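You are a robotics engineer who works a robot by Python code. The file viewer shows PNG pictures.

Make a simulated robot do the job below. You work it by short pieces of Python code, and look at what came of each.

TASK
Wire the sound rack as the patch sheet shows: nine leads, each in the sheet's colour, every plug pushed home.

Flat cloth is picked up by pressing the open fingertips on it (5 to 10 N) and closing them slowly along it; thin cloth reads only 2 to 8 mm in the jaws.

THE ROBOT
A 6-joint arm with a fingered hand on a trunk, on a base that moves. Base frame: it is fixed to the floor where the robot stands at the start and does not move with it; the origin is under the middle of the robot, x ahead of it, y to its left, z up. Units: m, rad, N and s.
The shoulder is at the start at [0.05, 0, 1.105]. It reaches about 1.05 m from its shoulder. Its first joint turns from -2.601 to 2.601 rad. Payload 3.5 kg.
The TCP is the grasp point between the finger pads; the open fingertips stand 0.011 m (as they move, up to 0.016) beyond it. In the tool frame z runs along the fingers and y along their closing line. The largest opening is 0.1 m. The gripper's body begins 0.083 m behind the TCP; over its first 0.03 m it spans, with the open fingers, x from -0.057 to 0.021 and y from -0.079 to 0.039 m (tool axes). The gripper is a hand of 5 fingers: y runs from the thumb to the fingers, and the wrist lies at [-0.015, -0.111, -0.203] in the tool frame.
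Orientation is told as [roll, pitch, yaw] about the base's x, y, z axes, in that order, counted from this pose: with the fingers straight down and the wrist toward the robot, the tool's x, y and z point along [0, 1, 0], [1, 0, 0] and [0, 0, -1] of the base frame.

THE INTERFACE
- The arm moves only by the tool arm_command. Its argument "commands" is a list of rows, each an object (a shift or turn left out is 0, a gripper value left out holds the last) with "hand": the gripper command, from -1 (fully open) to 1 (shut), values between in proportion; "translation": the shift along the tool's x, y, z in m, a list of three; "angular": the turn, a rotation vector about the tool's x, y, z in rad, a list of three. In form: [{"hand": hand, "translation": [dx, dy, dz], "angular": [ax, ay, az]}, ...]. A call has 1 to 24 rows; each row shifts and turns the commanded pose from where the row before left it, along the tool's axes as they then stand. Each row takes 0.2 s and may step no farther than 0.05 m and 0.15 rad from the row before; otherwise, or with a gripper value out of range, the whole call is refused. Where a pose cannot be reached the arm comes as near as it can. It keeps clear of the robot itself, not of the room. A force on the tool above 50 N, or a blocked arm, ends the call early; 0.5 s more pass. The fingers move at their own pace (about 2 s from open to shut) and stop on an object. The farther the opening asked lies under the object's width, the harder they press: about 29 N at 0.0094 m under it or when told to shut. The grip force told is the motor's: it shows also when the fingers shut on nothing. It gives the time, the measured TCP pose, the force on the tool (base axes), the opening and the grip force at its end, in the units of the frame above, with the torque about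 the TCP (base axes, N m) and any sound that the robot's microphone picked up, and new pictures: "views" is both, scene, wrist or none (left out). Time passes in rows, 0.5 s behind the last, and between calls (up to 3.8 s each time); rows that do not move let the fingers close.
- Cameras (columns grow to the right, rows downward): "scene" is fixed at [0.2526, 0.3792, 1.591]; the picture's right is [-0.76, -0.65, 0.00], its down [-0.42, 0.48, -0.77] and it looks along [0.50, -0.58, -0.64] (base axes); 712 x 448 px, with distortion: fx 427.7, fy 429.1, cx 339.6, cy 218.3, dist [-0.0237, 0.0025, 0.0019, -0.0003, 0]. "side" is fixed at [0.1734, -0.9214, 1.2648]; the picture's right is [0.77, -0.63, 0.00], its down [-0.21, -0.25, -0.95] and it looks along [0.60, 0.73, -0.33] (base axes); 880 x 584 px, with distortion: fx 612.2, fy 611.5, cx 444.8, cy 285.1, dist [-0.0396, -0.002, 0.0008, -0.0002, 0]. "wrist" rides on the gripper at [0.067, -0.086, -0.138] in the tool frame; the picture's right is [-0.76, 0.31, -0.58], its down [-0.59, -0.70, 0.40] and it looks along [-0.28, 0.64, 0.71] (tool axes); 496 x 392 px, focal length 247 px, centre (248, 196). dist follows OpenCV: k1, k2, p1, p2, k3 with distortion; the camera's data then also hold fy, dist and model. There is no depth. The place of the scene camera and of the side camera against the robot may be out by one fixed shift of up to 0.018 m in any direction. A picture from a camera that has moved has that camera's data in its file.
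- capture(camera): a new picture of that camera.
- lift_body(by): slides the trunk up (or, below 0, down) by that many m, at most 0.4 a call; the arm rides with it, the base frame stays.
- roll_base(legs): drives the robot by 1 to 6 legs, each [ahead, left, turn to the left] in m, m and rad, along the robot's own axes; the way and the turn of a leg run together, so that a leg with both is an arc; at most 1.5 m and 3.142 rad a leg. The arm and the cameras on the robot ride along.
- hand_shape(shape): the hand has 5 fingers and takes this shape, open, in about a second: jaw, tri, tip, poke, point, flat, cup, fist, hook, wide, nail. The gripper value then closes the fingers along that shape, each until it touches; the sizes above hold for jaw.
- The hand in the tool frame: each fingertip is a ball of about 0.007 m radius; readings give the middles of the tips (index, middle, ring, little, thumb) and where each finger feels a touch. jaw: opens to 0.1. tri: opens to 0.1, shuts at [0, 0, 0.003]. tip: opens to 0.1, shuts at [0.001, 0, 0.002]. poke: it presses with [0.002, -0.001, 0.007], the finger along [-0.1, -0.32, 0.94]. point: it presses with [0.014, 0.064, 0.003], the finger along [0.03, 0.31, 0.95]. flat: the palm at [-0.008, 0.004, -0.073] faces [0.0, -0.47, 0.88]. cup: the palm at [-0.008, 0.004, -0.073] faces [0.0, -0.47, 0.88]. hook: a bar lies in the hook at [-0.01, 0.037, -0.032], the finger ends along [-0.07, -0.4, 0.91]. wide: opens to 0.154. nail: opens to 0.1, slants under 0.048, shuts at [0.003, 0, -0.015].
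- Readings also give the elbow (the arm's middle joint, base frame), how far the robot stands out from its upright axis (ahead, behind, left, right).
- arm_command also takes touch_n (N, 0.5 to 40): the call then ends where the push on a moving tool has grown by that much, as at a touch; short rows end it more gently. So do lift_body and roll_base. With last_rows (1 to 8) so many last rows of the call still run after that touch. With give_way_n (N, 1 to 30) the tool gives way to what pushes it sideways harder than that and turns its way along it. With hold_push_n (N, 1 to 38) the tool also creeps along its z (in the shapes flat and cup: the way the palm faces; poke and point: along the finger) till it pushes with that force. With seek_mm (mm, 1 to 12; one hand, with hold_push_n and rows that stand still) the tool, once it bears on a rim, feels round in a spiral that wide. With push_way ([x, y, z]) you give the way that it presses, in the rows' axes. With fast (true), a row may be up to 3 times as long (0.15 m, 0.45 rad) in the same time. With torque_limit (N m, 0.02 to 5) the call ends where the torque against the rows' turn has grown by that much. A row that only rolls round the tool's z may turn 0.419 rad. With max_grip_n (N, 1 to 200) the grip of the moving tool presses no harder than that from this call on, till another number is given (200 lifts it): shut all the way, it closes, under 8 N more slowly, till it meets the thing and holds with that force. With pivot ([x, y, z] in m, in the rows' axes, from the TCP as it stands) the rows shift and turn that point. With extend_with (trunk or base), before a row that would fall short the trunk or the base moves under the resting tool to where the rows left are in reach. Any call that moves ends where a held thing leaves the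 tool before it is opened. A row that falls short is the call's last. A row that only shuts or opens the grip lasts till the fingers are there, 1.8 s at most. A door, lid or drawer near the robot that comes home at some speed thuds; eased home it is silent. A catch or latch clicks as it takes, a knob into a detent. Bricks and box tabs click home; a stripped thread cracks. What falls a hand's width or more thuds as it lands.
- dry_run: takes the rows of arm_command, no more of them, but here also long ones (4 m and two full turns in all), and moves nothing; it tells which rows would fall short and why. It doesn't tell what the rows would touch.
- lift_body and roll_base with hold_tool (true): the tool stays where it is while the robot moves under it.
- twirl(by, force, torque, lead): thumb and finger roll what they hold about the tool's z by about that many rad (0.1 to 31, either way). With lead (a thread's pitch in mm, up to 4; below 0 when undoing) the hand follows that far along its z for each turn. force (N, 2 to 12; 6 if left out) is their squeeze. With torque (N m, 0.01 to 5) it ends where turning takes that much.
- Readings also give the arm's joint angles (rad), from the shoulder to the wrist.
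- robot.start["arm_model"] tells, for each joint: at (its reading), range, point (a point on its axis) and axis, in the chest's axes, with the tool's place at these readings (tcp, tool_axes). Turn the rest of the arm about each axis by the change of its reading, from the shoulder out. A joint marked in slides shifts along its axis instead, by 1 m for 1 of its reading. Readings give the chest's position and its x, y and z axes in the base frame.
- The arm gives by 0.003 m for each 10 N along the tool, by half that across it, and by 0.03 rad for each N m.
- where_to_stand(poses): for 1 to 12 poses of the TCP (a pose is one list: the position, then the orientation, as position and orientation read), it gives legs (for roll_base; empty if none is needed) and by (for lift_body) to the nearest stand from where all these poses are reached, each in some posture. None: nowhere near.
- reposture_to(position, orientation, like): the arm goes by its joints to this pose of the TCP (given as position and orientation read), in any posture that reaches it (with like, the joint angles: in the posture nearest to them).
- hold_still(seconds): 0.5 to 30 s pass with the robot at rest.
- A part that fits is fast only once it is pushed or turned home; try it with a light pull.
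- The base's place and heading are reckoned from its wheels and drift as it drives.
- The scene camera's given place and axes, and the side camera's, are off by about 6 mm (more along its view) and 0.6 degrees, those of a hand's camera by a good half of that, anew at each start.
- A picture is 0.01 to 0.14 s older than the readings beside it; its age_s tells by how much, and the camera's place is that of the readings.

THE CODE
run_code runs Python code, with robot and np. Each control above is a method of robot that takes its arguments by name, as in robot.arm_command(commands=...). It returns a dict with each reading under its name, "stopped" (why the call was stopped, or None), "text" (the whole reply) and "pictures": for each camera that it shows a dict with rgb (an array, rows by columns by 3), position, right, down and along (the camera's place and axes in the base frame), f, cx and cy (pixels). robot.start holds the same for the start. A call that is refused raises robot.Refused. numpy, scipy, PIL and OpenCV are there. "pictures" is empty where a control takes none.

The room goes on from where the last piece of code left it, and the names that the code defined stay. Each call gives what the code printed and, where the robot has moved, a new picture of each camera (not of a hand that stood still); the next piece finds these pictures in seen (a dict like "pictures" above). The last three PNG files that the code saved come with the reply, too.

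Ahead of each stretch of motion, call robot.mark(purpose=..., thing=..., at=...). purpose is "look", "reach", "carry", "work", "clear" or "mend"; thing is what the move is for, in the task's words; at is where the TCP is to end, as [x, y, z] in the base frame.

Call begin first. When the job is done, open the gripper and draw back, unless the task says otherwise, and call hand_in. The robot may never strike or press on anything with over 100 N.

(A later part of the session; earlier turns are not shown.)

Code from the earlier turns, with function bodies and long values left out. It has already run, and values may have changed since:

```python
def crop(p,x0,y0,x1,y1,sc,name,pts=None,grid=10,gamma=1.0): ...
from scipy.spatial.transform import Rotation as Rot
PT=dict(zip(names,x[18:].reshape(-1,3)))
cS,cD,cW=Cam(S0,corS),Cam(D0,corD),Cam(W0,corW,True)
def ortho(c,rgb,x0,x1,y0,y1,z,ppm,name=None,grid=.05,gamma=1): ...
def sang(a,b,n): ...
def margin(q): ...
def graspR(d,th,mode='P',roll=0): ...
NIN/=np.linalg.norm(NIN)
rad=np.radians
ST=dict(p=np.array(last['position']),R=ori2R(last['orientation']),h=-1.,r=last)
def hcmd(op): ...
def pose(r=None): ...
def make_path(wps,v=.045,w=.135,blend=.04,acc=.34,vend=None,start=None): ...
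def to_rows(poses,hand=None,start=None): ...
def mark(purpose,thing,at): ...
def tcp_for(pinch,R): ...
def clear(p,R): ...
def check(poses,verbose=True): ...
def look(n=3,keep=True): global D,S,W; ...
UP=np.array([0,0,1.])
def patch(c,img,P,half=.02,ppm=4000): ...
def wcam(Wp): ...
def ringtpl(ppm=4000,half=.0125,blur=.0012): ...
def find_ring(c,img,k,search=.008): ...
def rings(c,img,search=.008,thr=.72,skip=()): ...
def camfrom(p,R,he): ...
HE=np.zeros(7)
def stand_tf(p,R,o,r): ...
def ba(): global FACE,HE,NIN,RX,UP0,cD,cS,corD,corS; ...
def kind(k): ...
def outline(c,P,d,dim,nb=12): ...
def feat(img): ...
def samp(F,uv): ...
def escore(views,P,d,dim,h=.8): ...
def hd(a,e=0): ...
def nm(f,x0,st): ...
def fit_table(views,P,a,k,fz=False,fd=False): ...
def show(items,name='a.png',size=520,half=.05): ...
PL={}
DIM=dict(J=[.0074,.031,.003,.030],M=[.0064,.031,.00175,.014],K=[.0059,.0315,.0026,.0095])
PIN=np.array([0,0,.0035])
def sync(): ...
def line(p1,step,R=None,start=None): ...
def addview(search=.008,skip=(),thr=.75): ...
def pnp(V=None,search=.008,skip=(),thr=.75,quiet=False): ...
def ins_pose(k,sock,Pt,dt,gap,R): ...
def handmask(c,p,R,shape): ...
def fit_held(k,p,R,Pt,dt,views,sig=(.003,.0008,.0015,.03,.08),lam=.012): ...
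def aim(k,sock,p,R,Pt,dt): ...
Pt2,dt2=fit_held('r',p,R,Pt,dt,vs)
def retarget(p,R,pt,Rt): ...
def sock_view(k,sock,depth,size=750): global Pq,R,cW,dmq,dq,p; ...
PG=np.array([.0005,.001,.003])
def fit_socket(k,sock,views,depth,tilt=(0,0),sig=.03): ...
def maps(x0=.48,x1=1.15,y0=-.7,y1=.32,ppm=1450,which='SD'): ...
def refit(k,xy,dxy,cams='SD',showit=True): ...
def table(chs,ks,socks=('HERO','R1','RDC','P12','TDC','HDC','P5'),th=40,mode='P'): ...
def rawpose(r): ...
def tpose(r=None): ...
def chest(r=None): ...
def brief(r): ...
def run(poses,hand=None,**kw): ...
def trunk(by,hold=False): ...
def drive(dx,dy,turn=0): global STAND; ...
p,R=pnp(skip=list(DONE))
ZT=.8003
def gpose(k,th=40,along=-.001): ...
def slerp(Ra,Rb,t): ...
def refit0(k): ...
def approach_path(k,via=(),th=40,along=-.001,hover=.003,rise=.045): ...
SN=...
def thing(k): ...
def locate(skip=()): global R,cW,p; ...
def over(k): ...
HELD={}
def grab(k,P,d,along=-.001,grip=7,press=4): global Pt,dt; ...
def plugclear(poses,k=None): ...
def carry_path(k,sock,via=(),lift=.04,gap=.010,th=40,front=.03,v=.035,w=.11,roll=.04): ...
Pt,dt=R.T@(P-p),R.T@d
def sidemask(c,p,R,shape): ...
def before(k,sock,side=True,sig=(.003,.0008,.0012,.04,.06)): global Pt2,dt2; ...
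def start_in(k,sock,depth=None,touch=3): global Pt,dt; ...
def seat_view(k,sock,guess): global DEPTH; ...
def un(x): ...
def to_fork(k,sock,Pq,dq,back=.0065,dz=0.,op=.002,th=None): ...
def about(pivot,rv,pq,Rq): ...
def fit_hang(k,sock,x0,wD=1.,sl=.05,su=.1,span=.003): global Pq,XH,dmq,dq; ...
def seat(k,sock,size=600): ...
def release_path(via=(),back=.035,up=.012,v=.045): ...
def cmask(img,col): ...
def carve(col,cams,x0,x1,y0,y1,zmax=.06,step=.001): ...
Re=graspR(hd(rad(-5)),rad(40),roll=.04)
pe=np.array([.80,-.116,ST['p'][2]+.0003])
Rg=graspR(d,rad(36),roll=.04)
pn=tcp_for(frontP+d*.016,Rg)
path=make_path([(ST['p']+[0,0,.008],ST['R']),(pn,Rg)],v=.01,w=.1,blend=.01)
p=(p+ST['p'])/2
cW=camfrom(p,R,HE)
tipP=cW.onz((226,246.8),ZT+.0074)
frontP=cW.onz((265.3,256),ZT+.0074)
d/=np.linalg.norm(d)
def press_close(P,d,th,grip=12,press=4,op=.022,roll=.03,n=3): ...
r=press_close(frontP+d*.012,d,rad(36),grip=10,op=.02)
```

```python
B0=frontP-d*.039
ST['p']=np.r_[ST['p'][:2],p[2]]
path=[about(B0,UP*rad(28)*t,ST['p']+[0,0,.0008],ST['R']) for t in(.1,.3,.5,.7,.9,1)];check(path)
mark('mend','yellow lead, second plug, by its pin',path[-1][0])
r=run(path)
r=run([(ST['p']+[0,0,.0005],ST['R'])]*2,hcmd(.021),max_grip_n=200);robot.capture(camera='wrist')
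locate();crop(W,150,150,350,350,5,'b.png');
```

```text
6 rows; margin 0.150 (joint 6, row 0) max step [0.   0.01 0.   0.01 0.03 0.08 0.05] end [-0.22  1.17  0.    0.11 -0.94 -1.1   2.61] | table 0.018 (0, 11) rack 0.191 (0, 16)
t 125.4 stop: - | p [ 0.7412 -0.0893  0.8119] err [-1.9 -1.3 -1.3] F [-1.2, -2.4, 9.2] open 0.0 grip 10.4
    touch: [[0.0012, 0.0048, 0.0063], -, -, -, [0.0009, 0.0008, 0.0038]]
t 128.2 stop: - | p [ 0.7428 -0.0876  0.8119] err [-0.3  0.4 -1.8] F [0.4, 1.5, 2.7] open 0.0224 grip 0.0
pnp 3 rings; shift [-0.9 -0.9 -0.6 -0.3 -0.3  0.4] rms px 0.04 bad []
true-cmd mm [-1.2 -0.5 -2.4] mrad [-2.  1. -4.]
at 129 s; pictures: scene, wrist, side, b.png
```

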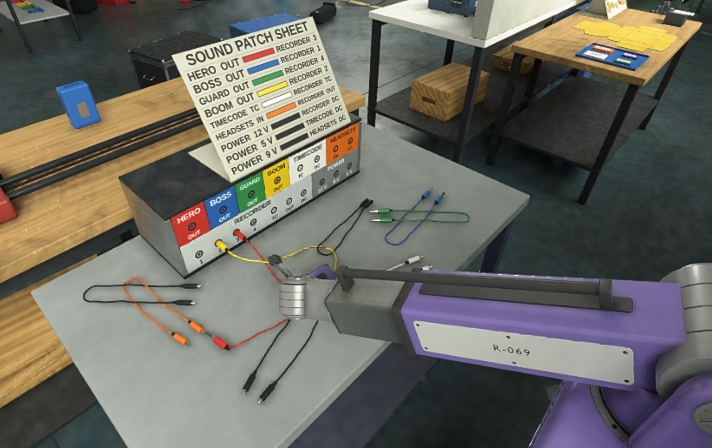

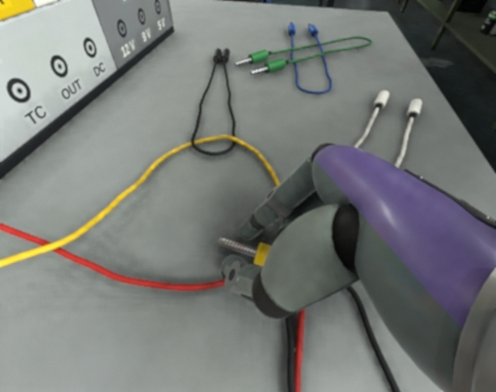

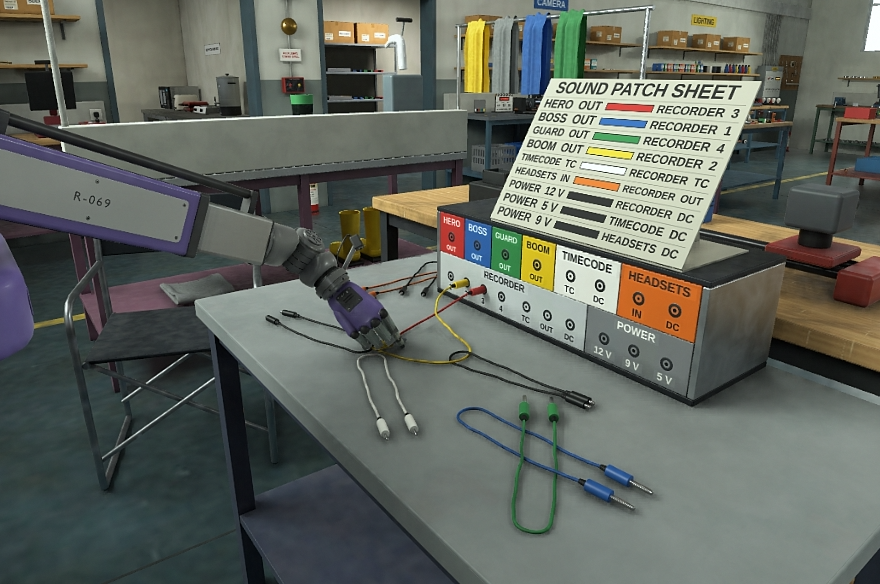

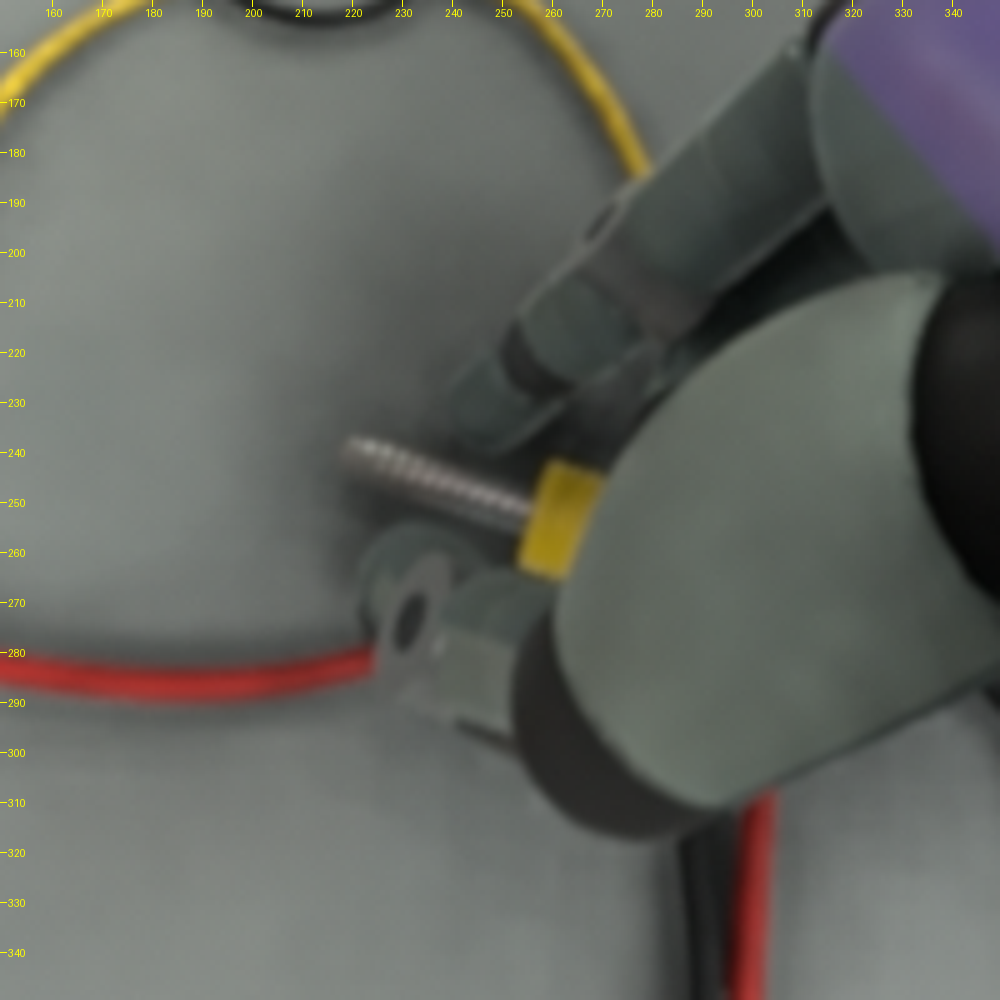

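```python
tipP=cW.onz((218,238.5),ZT+.0074);frontP=cW.onz((257,253.3),ZT+.0074);d=(tipP-frontP);print(tipP,frontP,np.linalg.norm(d));d/=np.linalg.norm(d)
PL['y2']=(frontP-d*.0155,d)
ST['p'],ST['R']=p-[0,0,.0005],R.copy()
pg,Rg=gpose('y2',38,.002);pg=pg+np.cross(UP,d)*.0003+[0,0,.001]
path=[(ST['p']+(pg-ST['p'])*t+[0,0,.001*(1-t)],slerp(ST['R'],Rg,t)) for t in(.1,.3,.5,.7,.9,1)];check(path)
mark('reach',thing('y2'),pg)
r=run(path,hcmd(.023));Ps,ds=over('y2')
crop(W,150,150,350,350,4,'b.png');
```

```text
[ 0.7623 -0.0947  0.8077] [ 0.7326 -0.0872  0.8077] 0.030635272439158097
6 rows; margin 0.277 (joint 6, row 5) max step [0.01 0.   0.   0.   0.   0.01 0.02] end [-0.26  1.15  0.    0.09 -0.95 -1.15  2.72] | table 0.016 (5, 10) rack 0.222 (0, 1)
t 130.4 stop: - | p [ 0.7191 -0.0829  0.8116] err [ 1.7  0.3 -1.8] F [2.4, 0.2, 1.2] open 0.0232 grip 0.1
pnp 3 rings; shift [ 0.1 -0.3  0.2  0.4  0.1  0.4] rms px 0.05 bad []
true-cmd mm [ 1.7 -0.  -1.5] mrad [-1. -6.  0.]
planned plug from pinch along/left/up mm [-3.7 -0.7 -1.4] turn 0.0
seen plug from pinch along/left/up mm [-2.7 -0.3 -1.4] turn 0.062
at 130 s; pictures: scene, wrist, side, a.png, b.png
```

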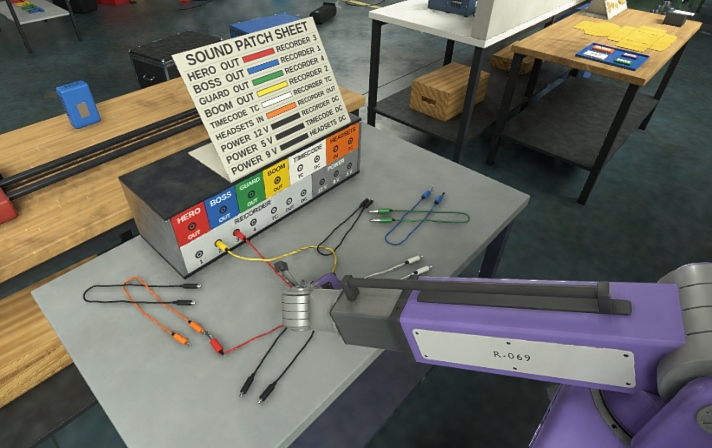

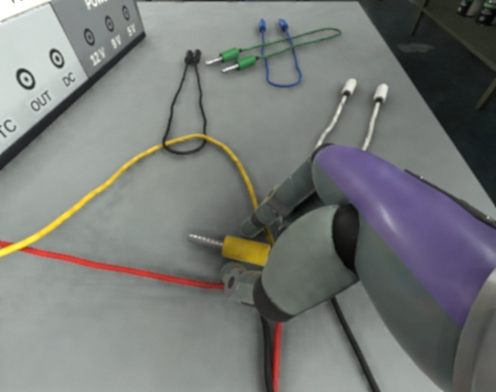

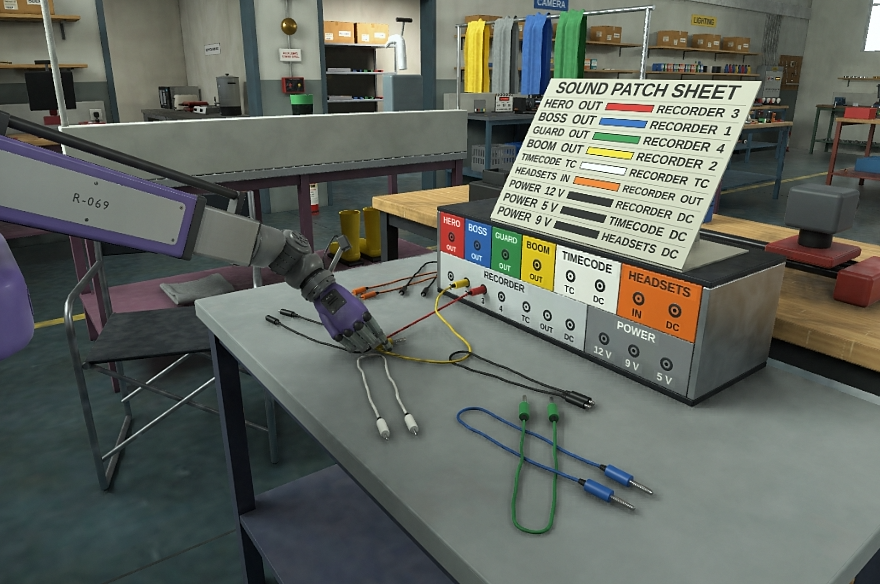

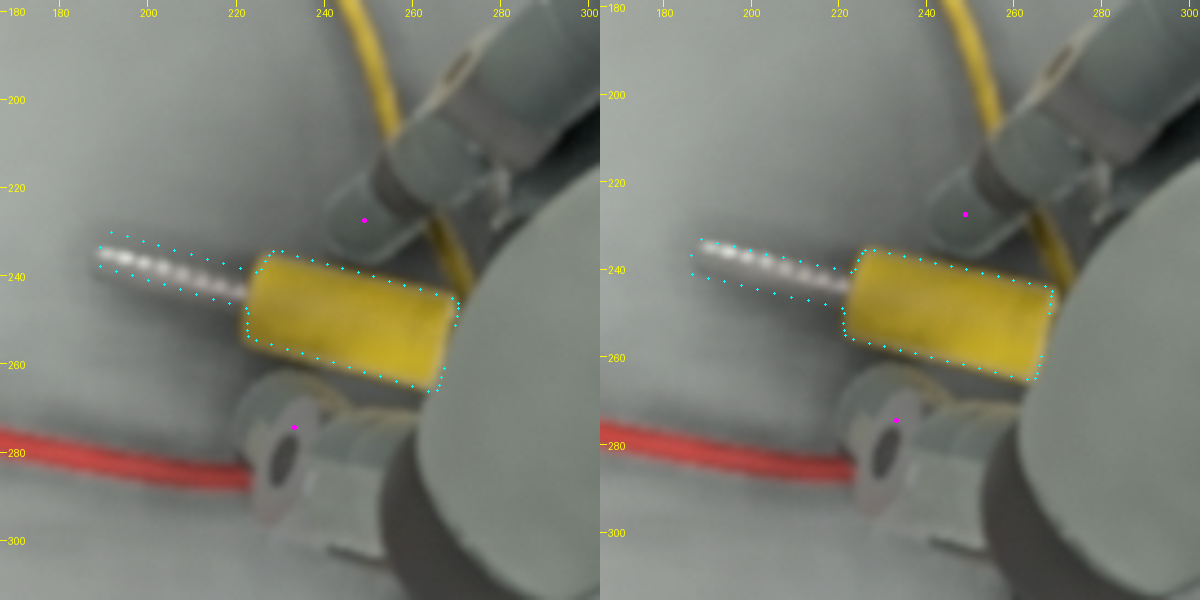

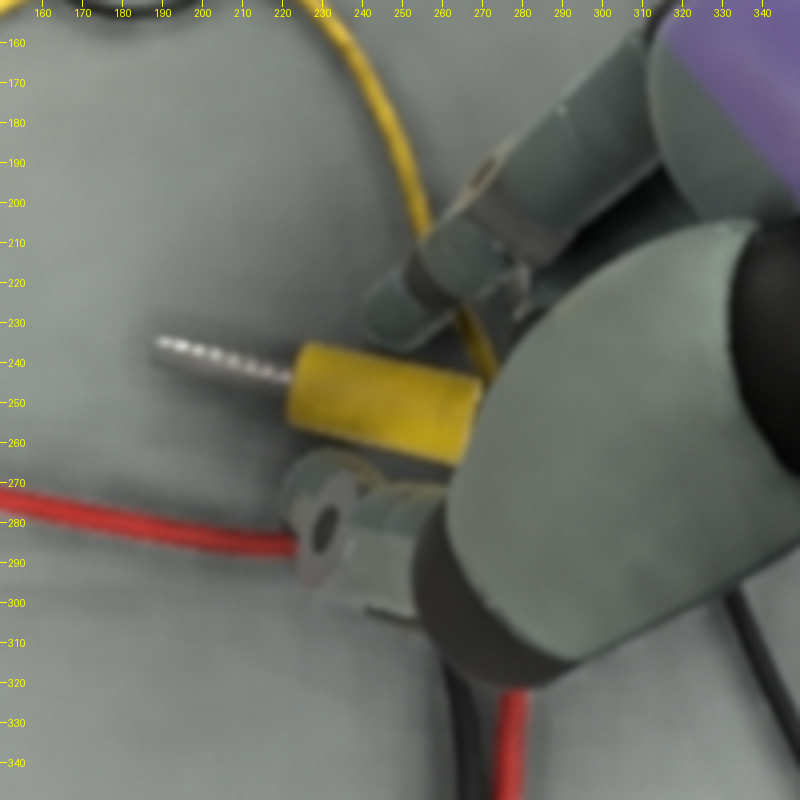

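```python
def grab(k,P,d,along=-.001,grip=12,press=3,op=.023):
    global Pt,dt
    th=np.arcsin(np.clip(R[:,2]@d,-1,1))
    mark('reach',thing(k),P+[0,0,.004])
    r=press_close(P+d*along,d,th,grip,press,op)
    locate(); ST['p']=(p+tpose()[0])/2-[0,0,.0008]; ST['R']=R.copy()
    t=np.array(r['fingertips']);side=np.cross(UP,d); Pn=P+side*((p+R@[0,(t[0,1]+t[4,1])/2+.0009,.003]-P)@side)
    Pn,dn,dm=fit_table([(cW,feat(W['f32']),1,handmask(cW,p,R,W['rgb'].shape))],Pn,np.arctan2(d[1],d[0]),k)
    Pt,dt=R.T@(Pn-p),R.T@dn; eu=R.T@UP
    print('in hand',Pt,dt,'under the tips by %.1f mm'%(((t[0]+t[4])/2-Pt)@eu*1e3)); HELD.update(k=k,W=W)
    show([(cW,W['rgb'],Pn,dn,dm,t[[0,4]]@R.T+p)],size=600,half=.045)
d=PL['y2'][1]+ds;d/=np.linalg.norm(d)
grab('y2',Ps,d,along=.001)
```

```text
t 134.1 stop: - | p [ 0.7169 -0.0813  0.8111] err [ 1.1  1.1 -2.8] F [-0.7, -0.8, 3.1] open 0.0158 grip 11.9
    mean force: [0.27, 0.11, 1.97]
    touch: [[0.002, 0.0105, 0.0035], -, -, -, [0.0004, -0.0054, 0.0051]]
tips [0.0023, 0.015, 0.0028] [0.0012, -0.0085, 0.0021]
pnp 4 rings; shift [-0.3 -0.7 -0.1  0.1 -0.1  0.5] rms px 0.03 bad []
true-cmd mm [ 0.8  0.4 -2.9] mrad [ 3.  3. -0.]
in hand [-0.0004  0.0027  0.0038] [0.7884 0.0817 0.6097] under the tips by 2.3 mm
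at 134 s; pictures: scene, wrist, side, a.png
```

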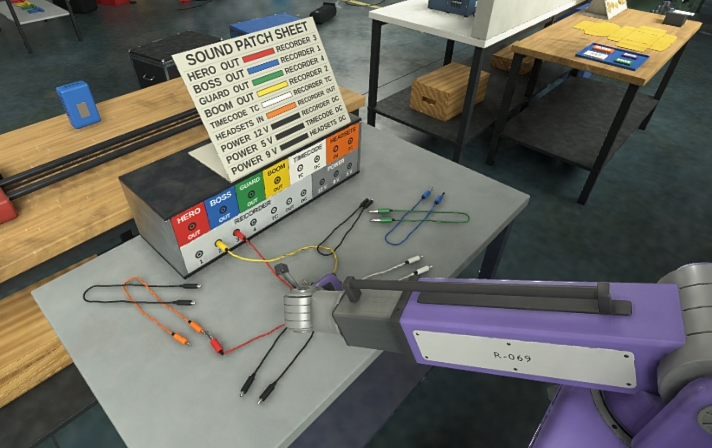

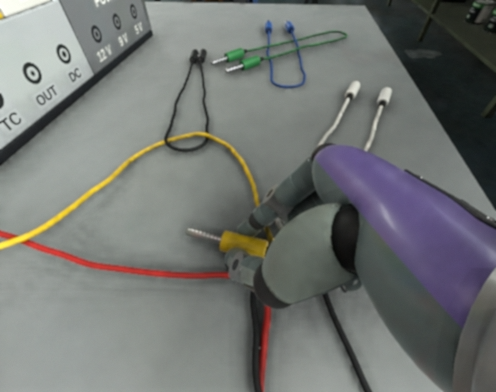

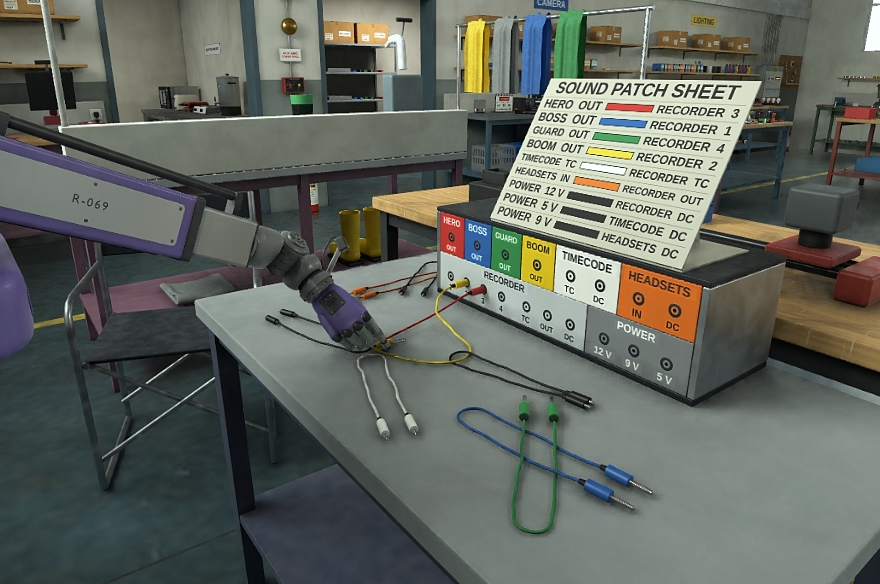

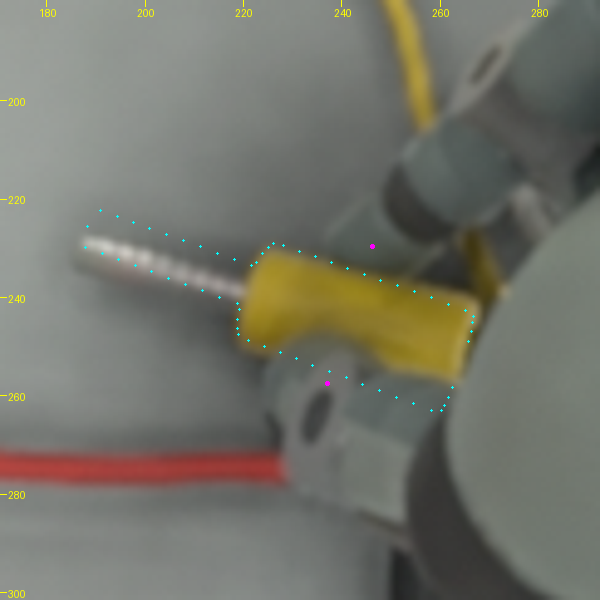

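```python
import inspect
look()
from PIL import Image
Image.fromarray(W['rgb']).resize((992,784),Image.LANCZOS).save('w.png')
Image.fromarray(S['rgb']).resize((1424,896),Image.LANCZOS).save('s.png')
Image.fromarray(D['rgb']).resize((1320,876),Image.LANCZOS).save('d.png')
```

```text
at 134 s; pictures: w.png, s.png, d.png
```

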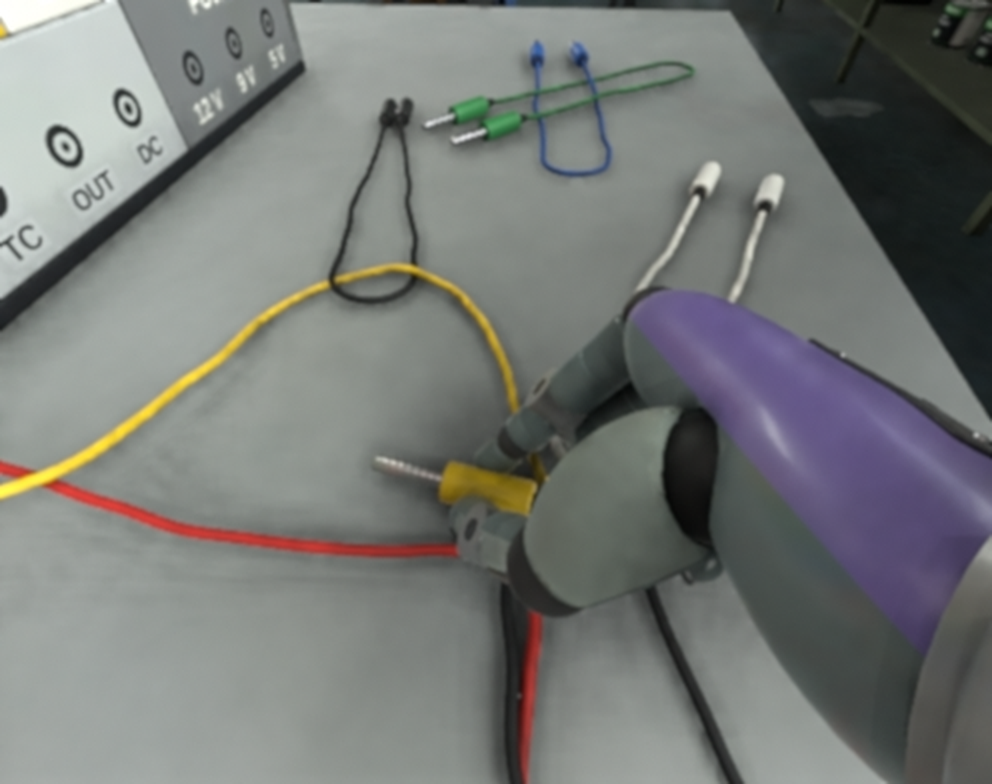

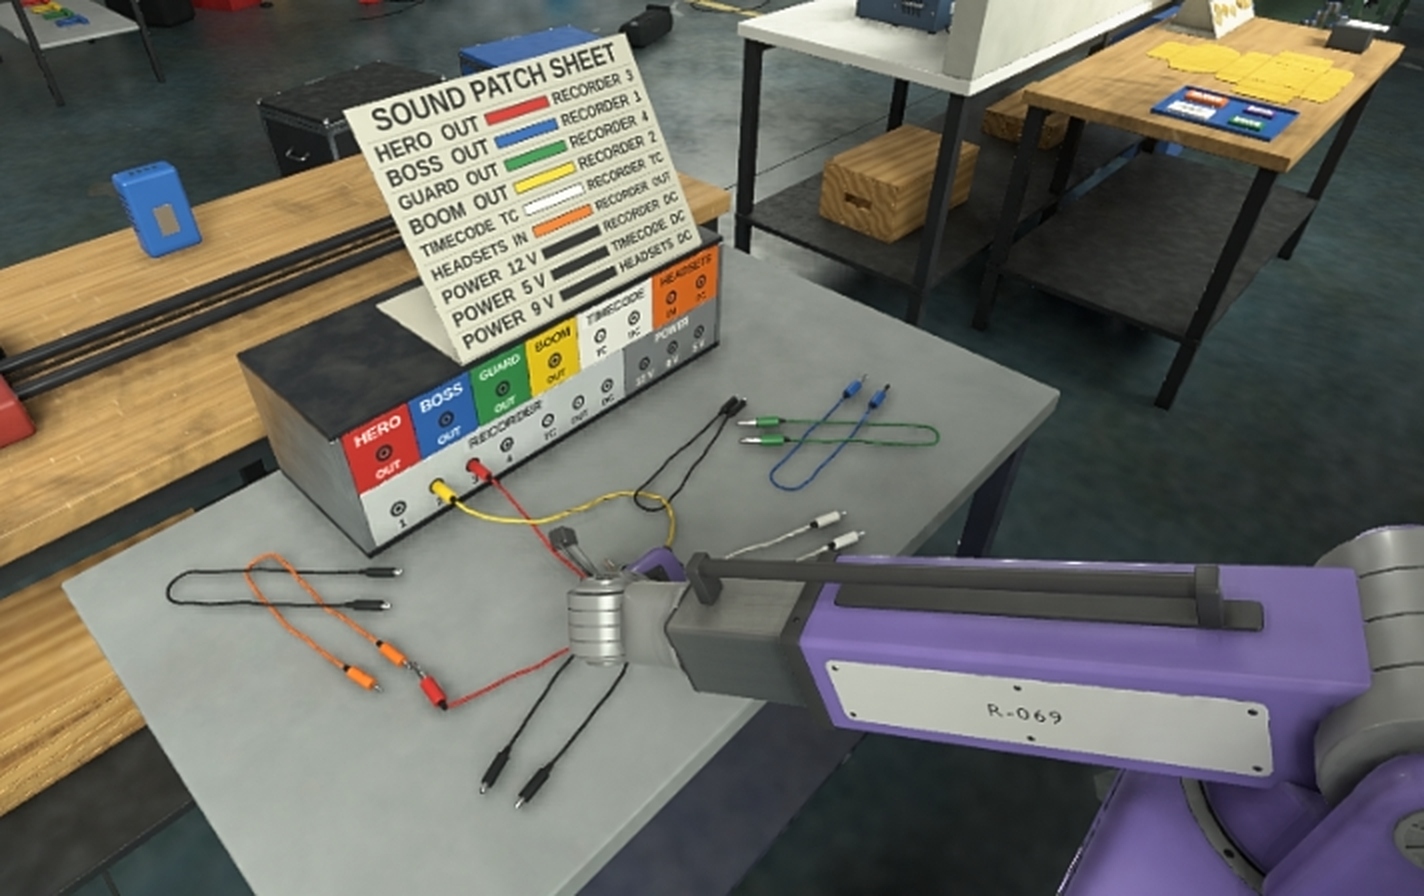

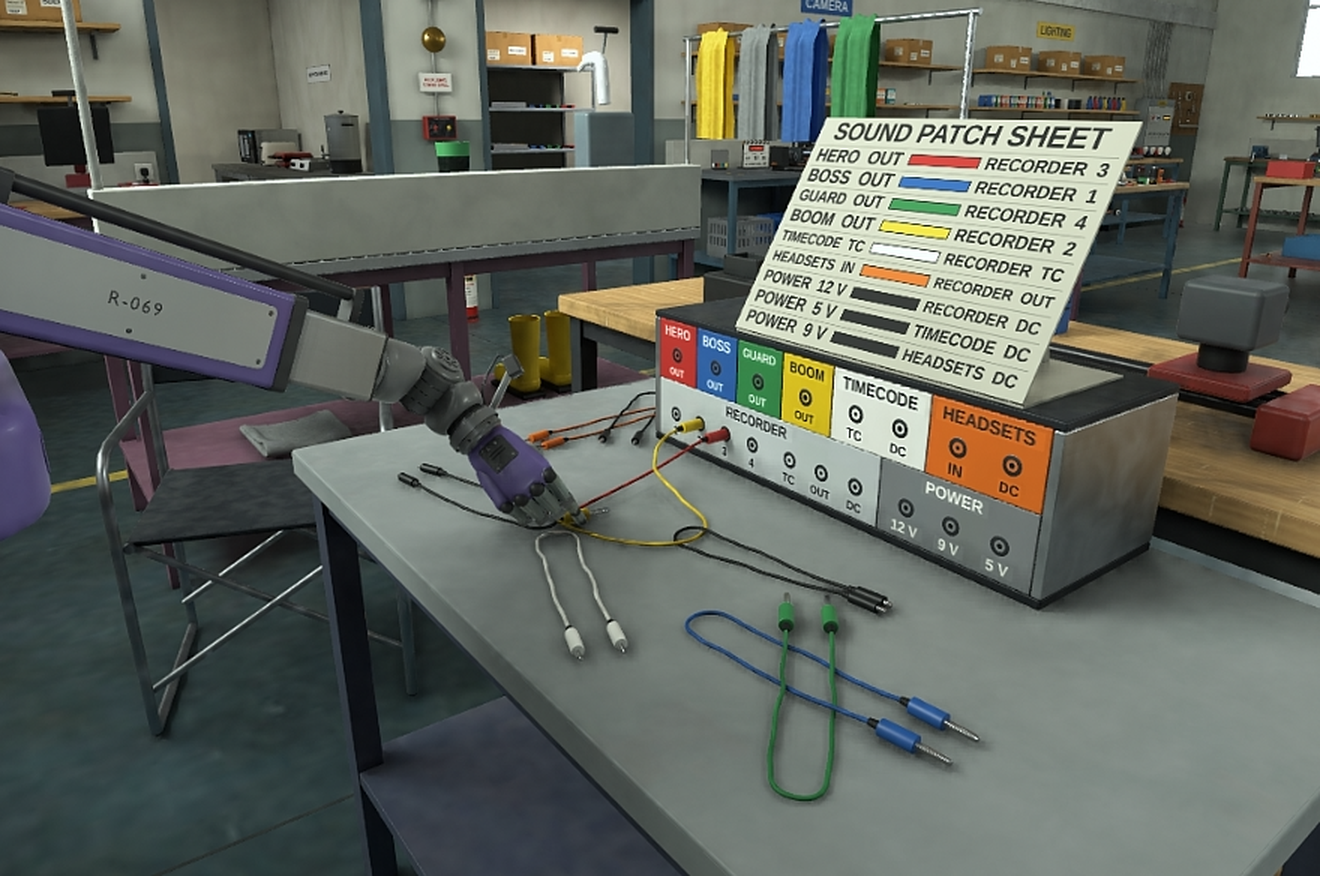

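```python
dt=np.array([0.788,0.05,0.610]);dt/=np.linalg.norm(dt)
p0=ST['p'].copy()
path=carry_path('y2','BOOM',via=[(p0+[.028,-.012,.008],0.),(p0+[.07,-.04,.06],.25)],lift=.003,gap=.010,th=42,front=.04)
mark('carry',thing('y2')+' to '+SN['BOOM'],path[-1][0])
r=run(path)
print(r['fingertips'][0],r['fingertips'][4])
robot.capture(camera='wrist')
before('y2','BOOM')
```

```text
13 rows; margin 0.297 (joint 6, row 0) max step [0.04 0.04 0.   0.02 0.04 0.04 0.09] end [ 0.04  1.42  0.    0.2  -0.77 -0.91  2.09] | table 0.017 (0, 10) rack 0.047 (12, 0)
gap to seated plugs 0.113, pin to rack 0.010
t 137.2 stop: - | p [ 0.9106 -0.2126  0.9429] err [-0.  -0.3 -0.5] F [-1.3, -0.1, -0.5] open 0.0088 grip 6.0
    touch: [[-0.0004, 0.0083, 0.0037], -, -, -, [0.0005, -0.0054, 0.0031]]
[0.0006, 0.0133, 0.0037] [0.0017, -0.0114, 0.0029]
pnp 6 rings; shift [ 1.3 -1.  -0.1  1.2 -1.4 -0.8] rms px 0.08 bad []
true-cmd mm [ 1.2 -1.3 -0.6] mrad [-2. -5. -1.]
held: along/side/up mm [-0.2  0.  -1.5] yaw/pitch [0.007 0.   ]
tip: gap 8.9 left -0.8 up -1.9 mm; axis left -0.009 up 0.005
plug [-0.0014  0.0019  0.0049] [0.7897 0.0574 0.6108] under the tips by 2.8 mm
at 137 s; pictures: scene, wrist, side, a.png
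```

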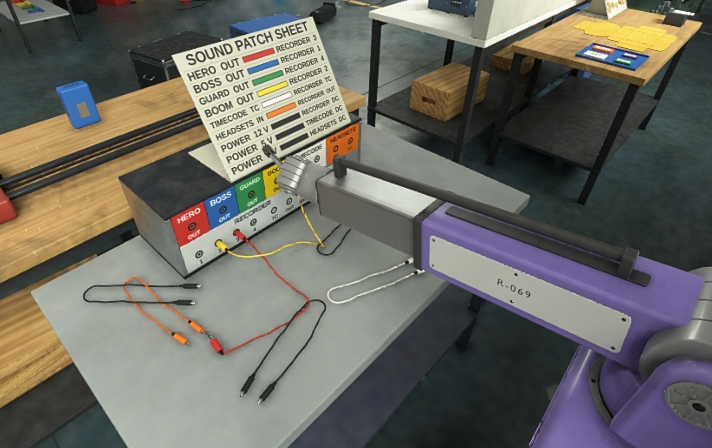

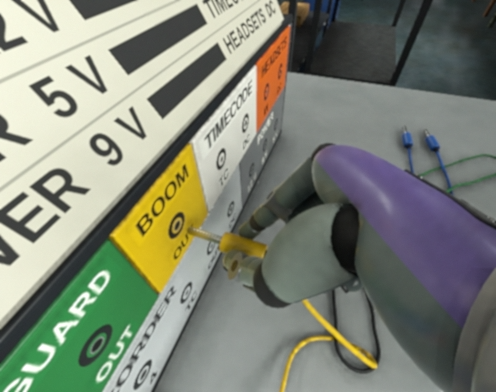

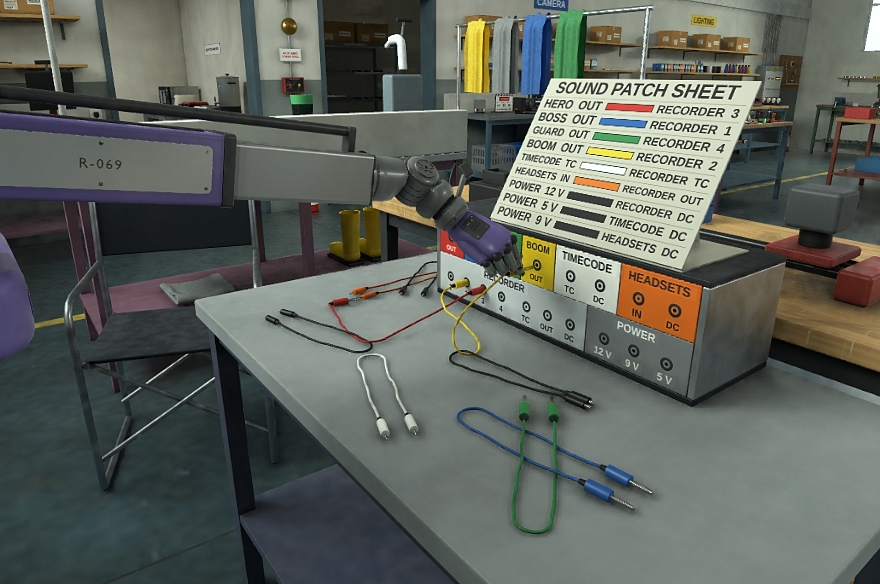

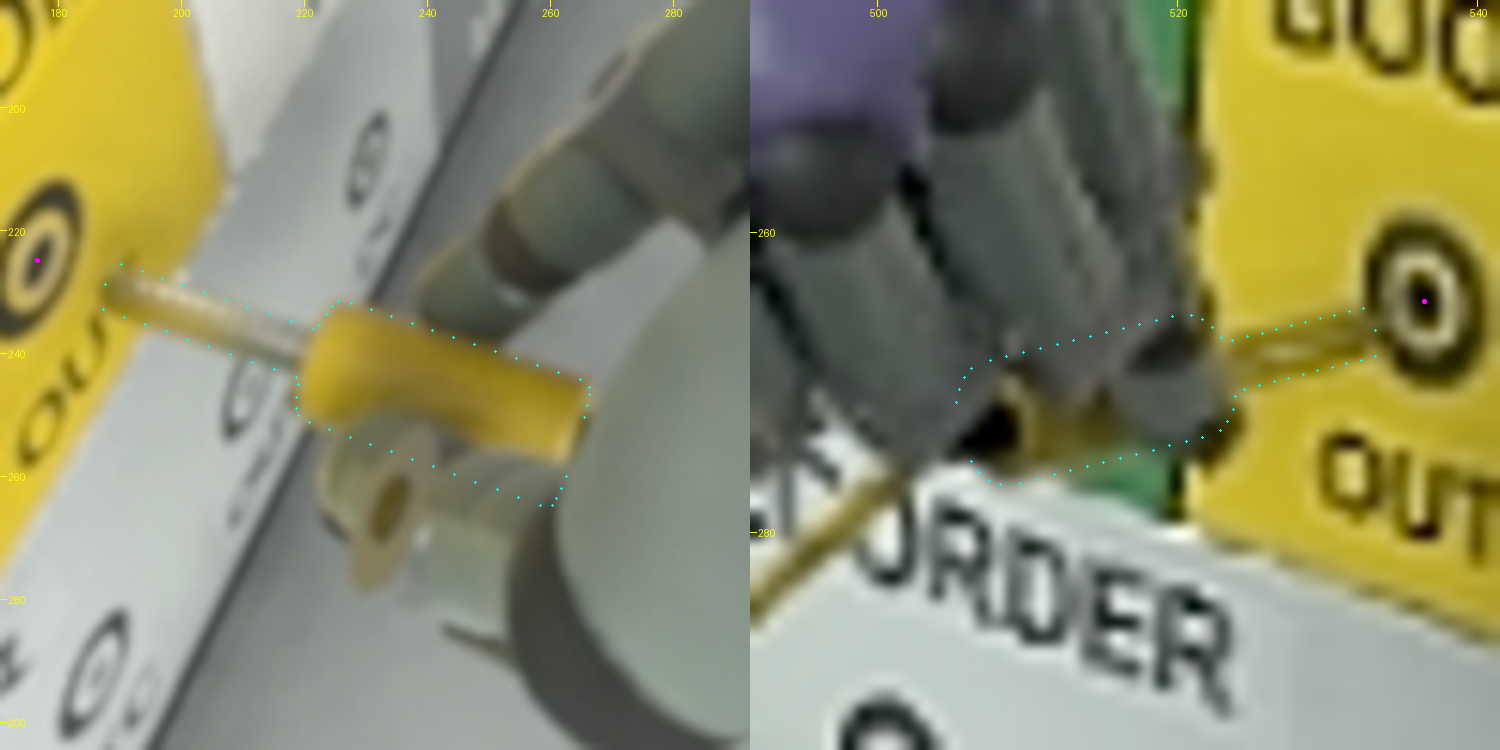

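```python
def stage1(k,sock,depth=None,touch=4,step=.003):
    global Pt,dt
    Pt,dt=Pt2,dt2; dm=DIM[kind(k)]; depth=depth or min(dm[3]-.001,.013)
    p1,R1=retarget(p,R,*ins_pose(k,sock,Pt,dt,.004,R))
    n=max(2,int(np.ceil(Rot.from_matrix(ST['R'].T@R1).magnitude()/.06)))
    path=[(ST['p']+(p1-ST['p'])*(i+1)/n,slerp(ST['R'],R1,(i+1)/n)) for i in range(n)]+line(p1+NIN*(.004+depth),step,start=(p1,R1))
    mark('work',thing(k)+' into '+SN[sock],path[-1][0])
    r=run(path,touch_n=touch);print('tips',r['fingertips'][0],r['fingertips'][4])
    locate(skip=[sock]);aim(k,sock,p,R,Pt,dt)
    return (p+R@(Pt+dt*(dm[1]/2+dm[3]))-PT[sock])@NIN
g=stage1('y2','BOOM')
fit_hang('y2','BOOM',[g,0,0])
```

```text
t 139.3 stop: - | p [ 0.932  -0.2122  0.945 ] err [-0.5  0.8 -0.5] F [-3.4, -0.8, -0.7] open 0.0096 grip 9.0
    touch: [[-0.0005, 0.0102, 0.0042], -, -, -, [-0.0007, -0.0058, 0.004]]
tips [0.0017, 0.015, 0.003] [0.0016, -0.0099, 0.0027]
pnp 2 rings; shift [-0.2 -0.9  1.5 -0.1 -0.4 -0.5] rms px 0.04 bad []
true-cmd mm [-0.7 -0.1  1. ] mrad [ 3. -2. -1.]
tip: gap -11.0 left 1.1 up 1.4 mm; axis left 0.001 up -0.003
depth 11.5 of 30.0 mm, axis left 0.018 up 0.064
tip from the body middle along/left/up [  1.7 -11.4   6.4]
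tip from the body middle along/left/up [ 0.6 13.4  7.8]
at 139 s; pictures: scene, wrist, side, a.png
```

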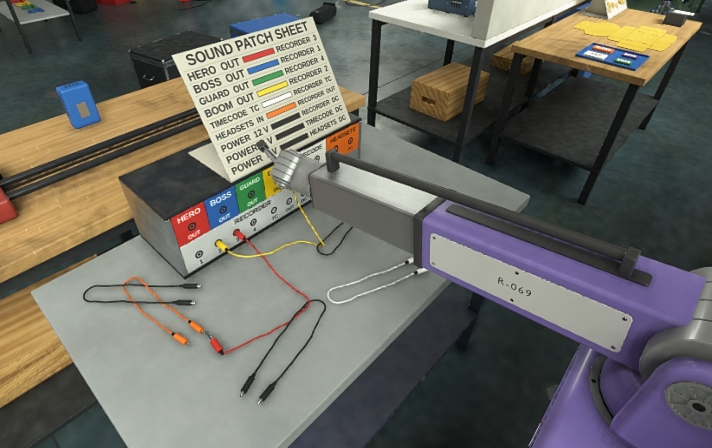

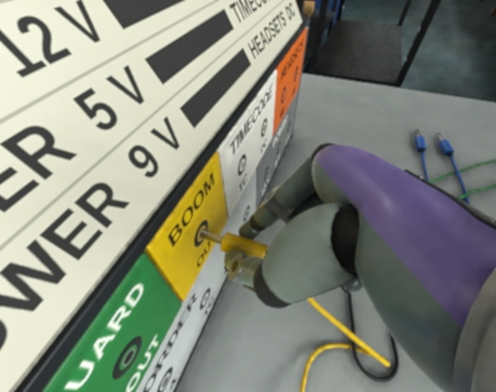

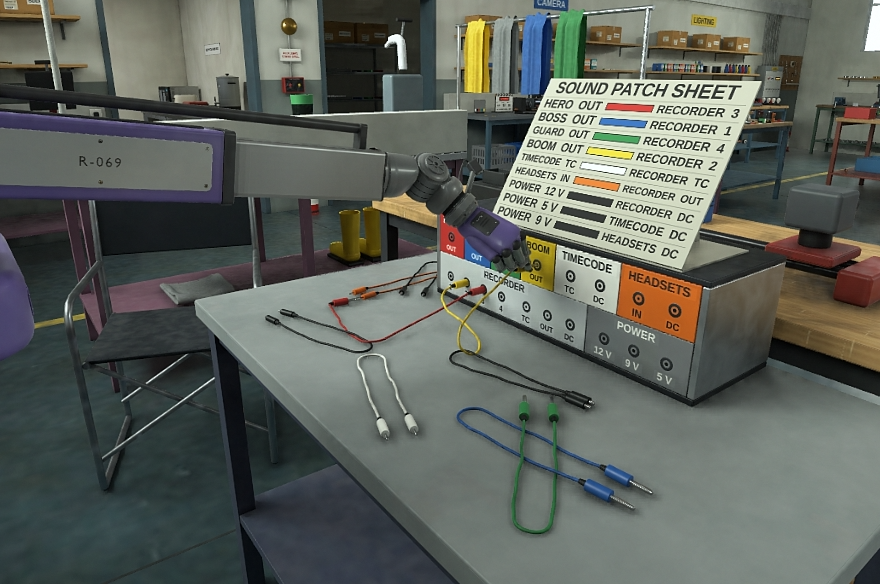

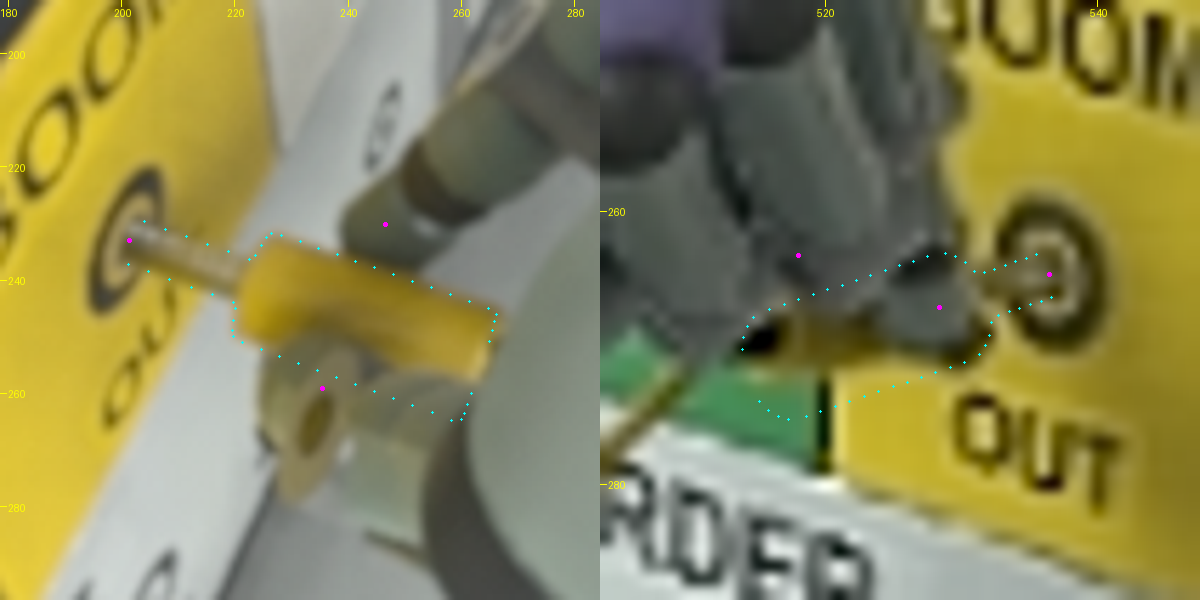

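```python
def push_home(k,sock,dist,grip=20,step=.0018,touch=25,pre=None):
    path=line(ST['p']+NIN*dist,step)
    if pre is not None: path=[(q+pre*min(1,(i+1)/2),Rq) for i,(q,Rq) in enumerate(path)]
    mark('work',thing(k)+' into '+SN[sock],path[-1][0])
    r=run(path,hand=1.,give_way_n=1,touch_n=touch,max_grip_n=grip);ST['h']=1.
    print('tips',r['fingertips'][0],r['fingertips'][4],'torque',r['wrist_torque'])
    robot.capture(camera='wrist');locate(skip=[sock]);seat(k,sock);return r
r=push_home('y2','BOOM',.0185+.006,pre=-UP*.001)
```

```text
t 142.7 stop: - | p [ 0.9534 -0.2123  0.953 ] err [-3.6  1.8  8.5] F [-6.1, -0.8, 11.0] open 0.0021 grip 14.1
    touch: [[-0.0033, 0.0083, 0.0071], -, -, -, [-0.0048, -0.0019, 0.007]]
tips [0.0021, 0.0079, 0.0019] [-0.001, -0.0028, 0.0005] torque [-0.04, 0.04, -0.02]
no rings
true-cmd mm [-3.6  1.8  8.5] mrad [ 1. -4. -5.]
fingertip back/left/up from the socket [11.7 -3.3 12.4]
fingertip back/left/up from the socket [15.6  7.2 12. ]
at 143 s; pictures: scene, wrist, side, a.png
```

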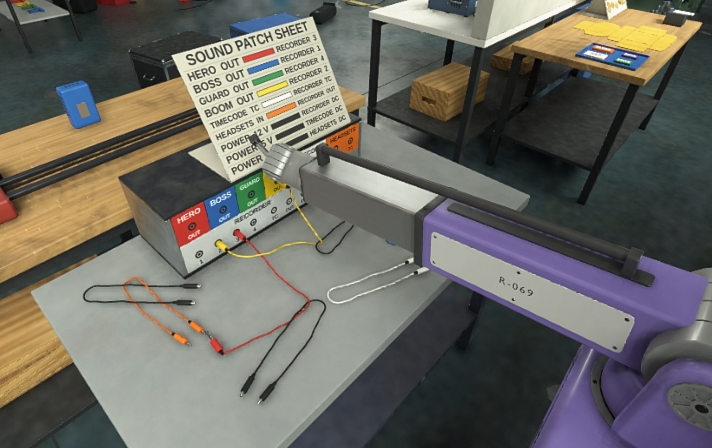

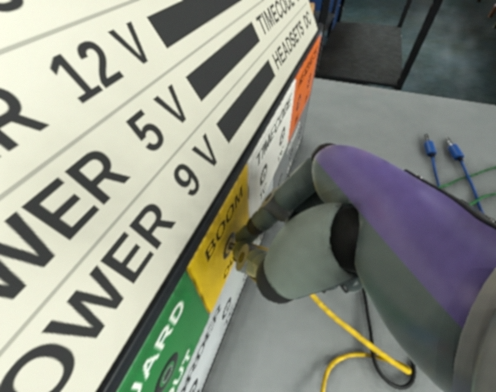

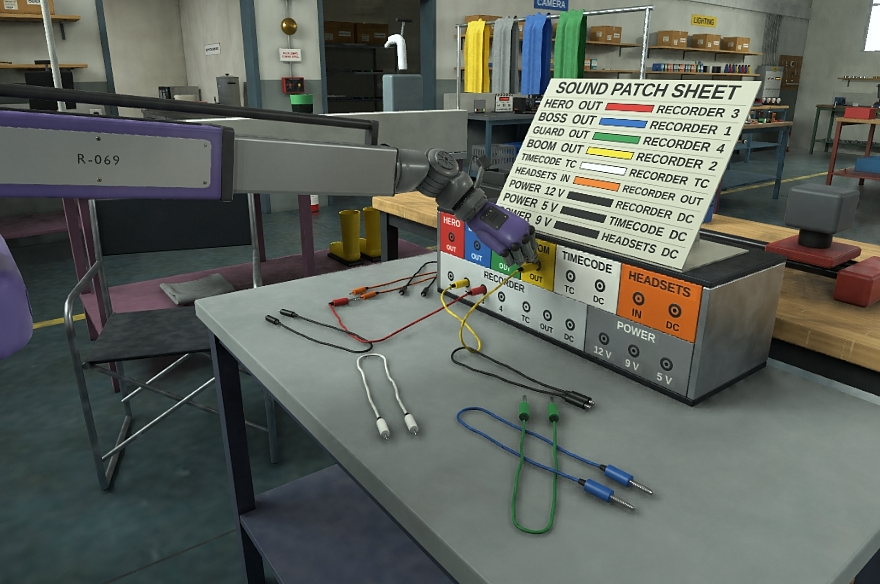

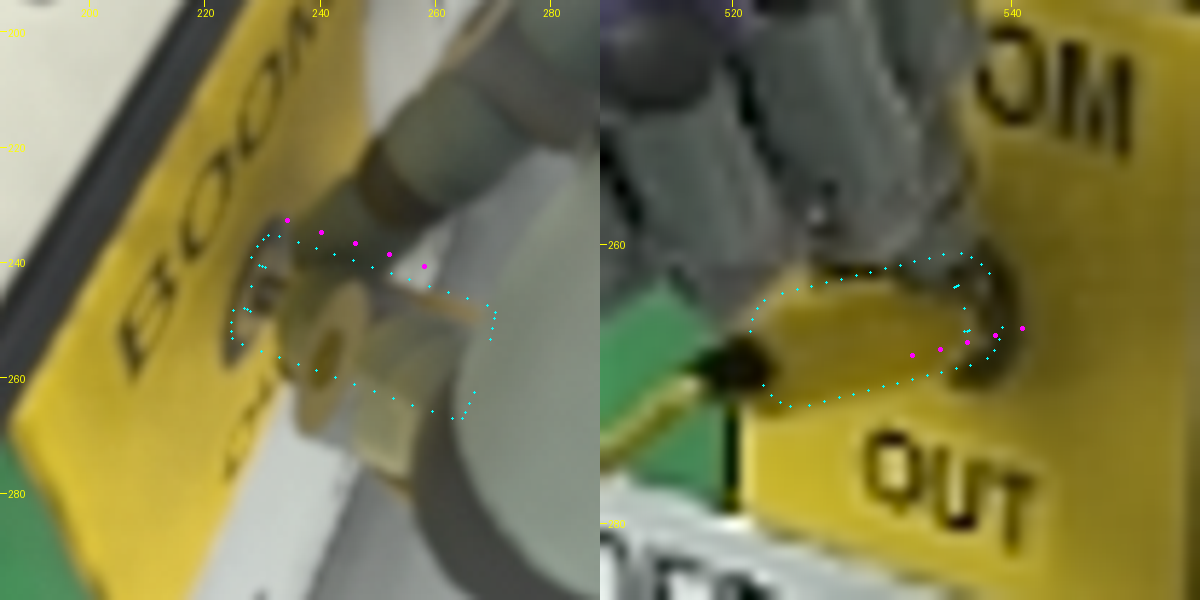

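```python
def defl(r=None):
    r=r or ST['r'];F=np.array(r['contact_force'],float);z=tpose(r)[1][:,2]
    return z*(F@z)*.0003+(F-z*(F@z))*.00015
def sync():
    ST['p']=p-defl();ST['R']=R.copy()
print(PG,defl())
sync()
dm=DIM['J']
Rn=graspR(NIN,rad(40))
tgt=PT['BOOM']-NIN*(.005+dm[1]+.0075)-Rn@PG
path=[(ST['p']+UP*.002,ST['R'])]*2+make_path([(tgt,Rn)],v=.012,acc=.5,start=(ST['p']+UP*.002,ST['R']))
check(path)
mark('mend',thing('y2')+': tips behind its shoulder',tgt)
r=run(path,hand=hcmd(.022))
robot.capture(camera='wrist');locate(skip=['BOOM']);fit_hang('y2','BOOM',[.026,0,0])
```

```text
[0.0005 0.001  0.003 ] [-0.0021 -0.0002  0.0031]
6 rows; margin 0.444 (joint 3, row 0) max step [0.01 0.01 0.   0.01 0.04 0.   0.04] end [ 0.02  1.4   0.    0.21 -0.86 -0.93  2.2 ] | table 0.143 (5, 9) rack 0.003 (0, 0)
t 144.3 stop: - | p [ 0.9243 -0.2132  0.939 ] err [ 1.9  1.2 -3.1] F [0.0, -0.4, 1.2] open 0.0225 grip 0.2
pnp 2 rings; shift [ 0.7 -0.8  0.4 -0.  -0.3 -0.7] rms px 0.04 bad []
true-cmd mm [ 2.6  0.4 -2.7] mrad [-0.  1.  0.]
depth 24.9 of 30.0 mm, axis left 0.035 up 0.091
tip from the body middle along/left/up [-20.5 -16.2  -0.2]
tip from the body middle along/left/up [-20.1  21.9   1. ]
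at 144 s; pictures: scene, wrist, side, a.png
```

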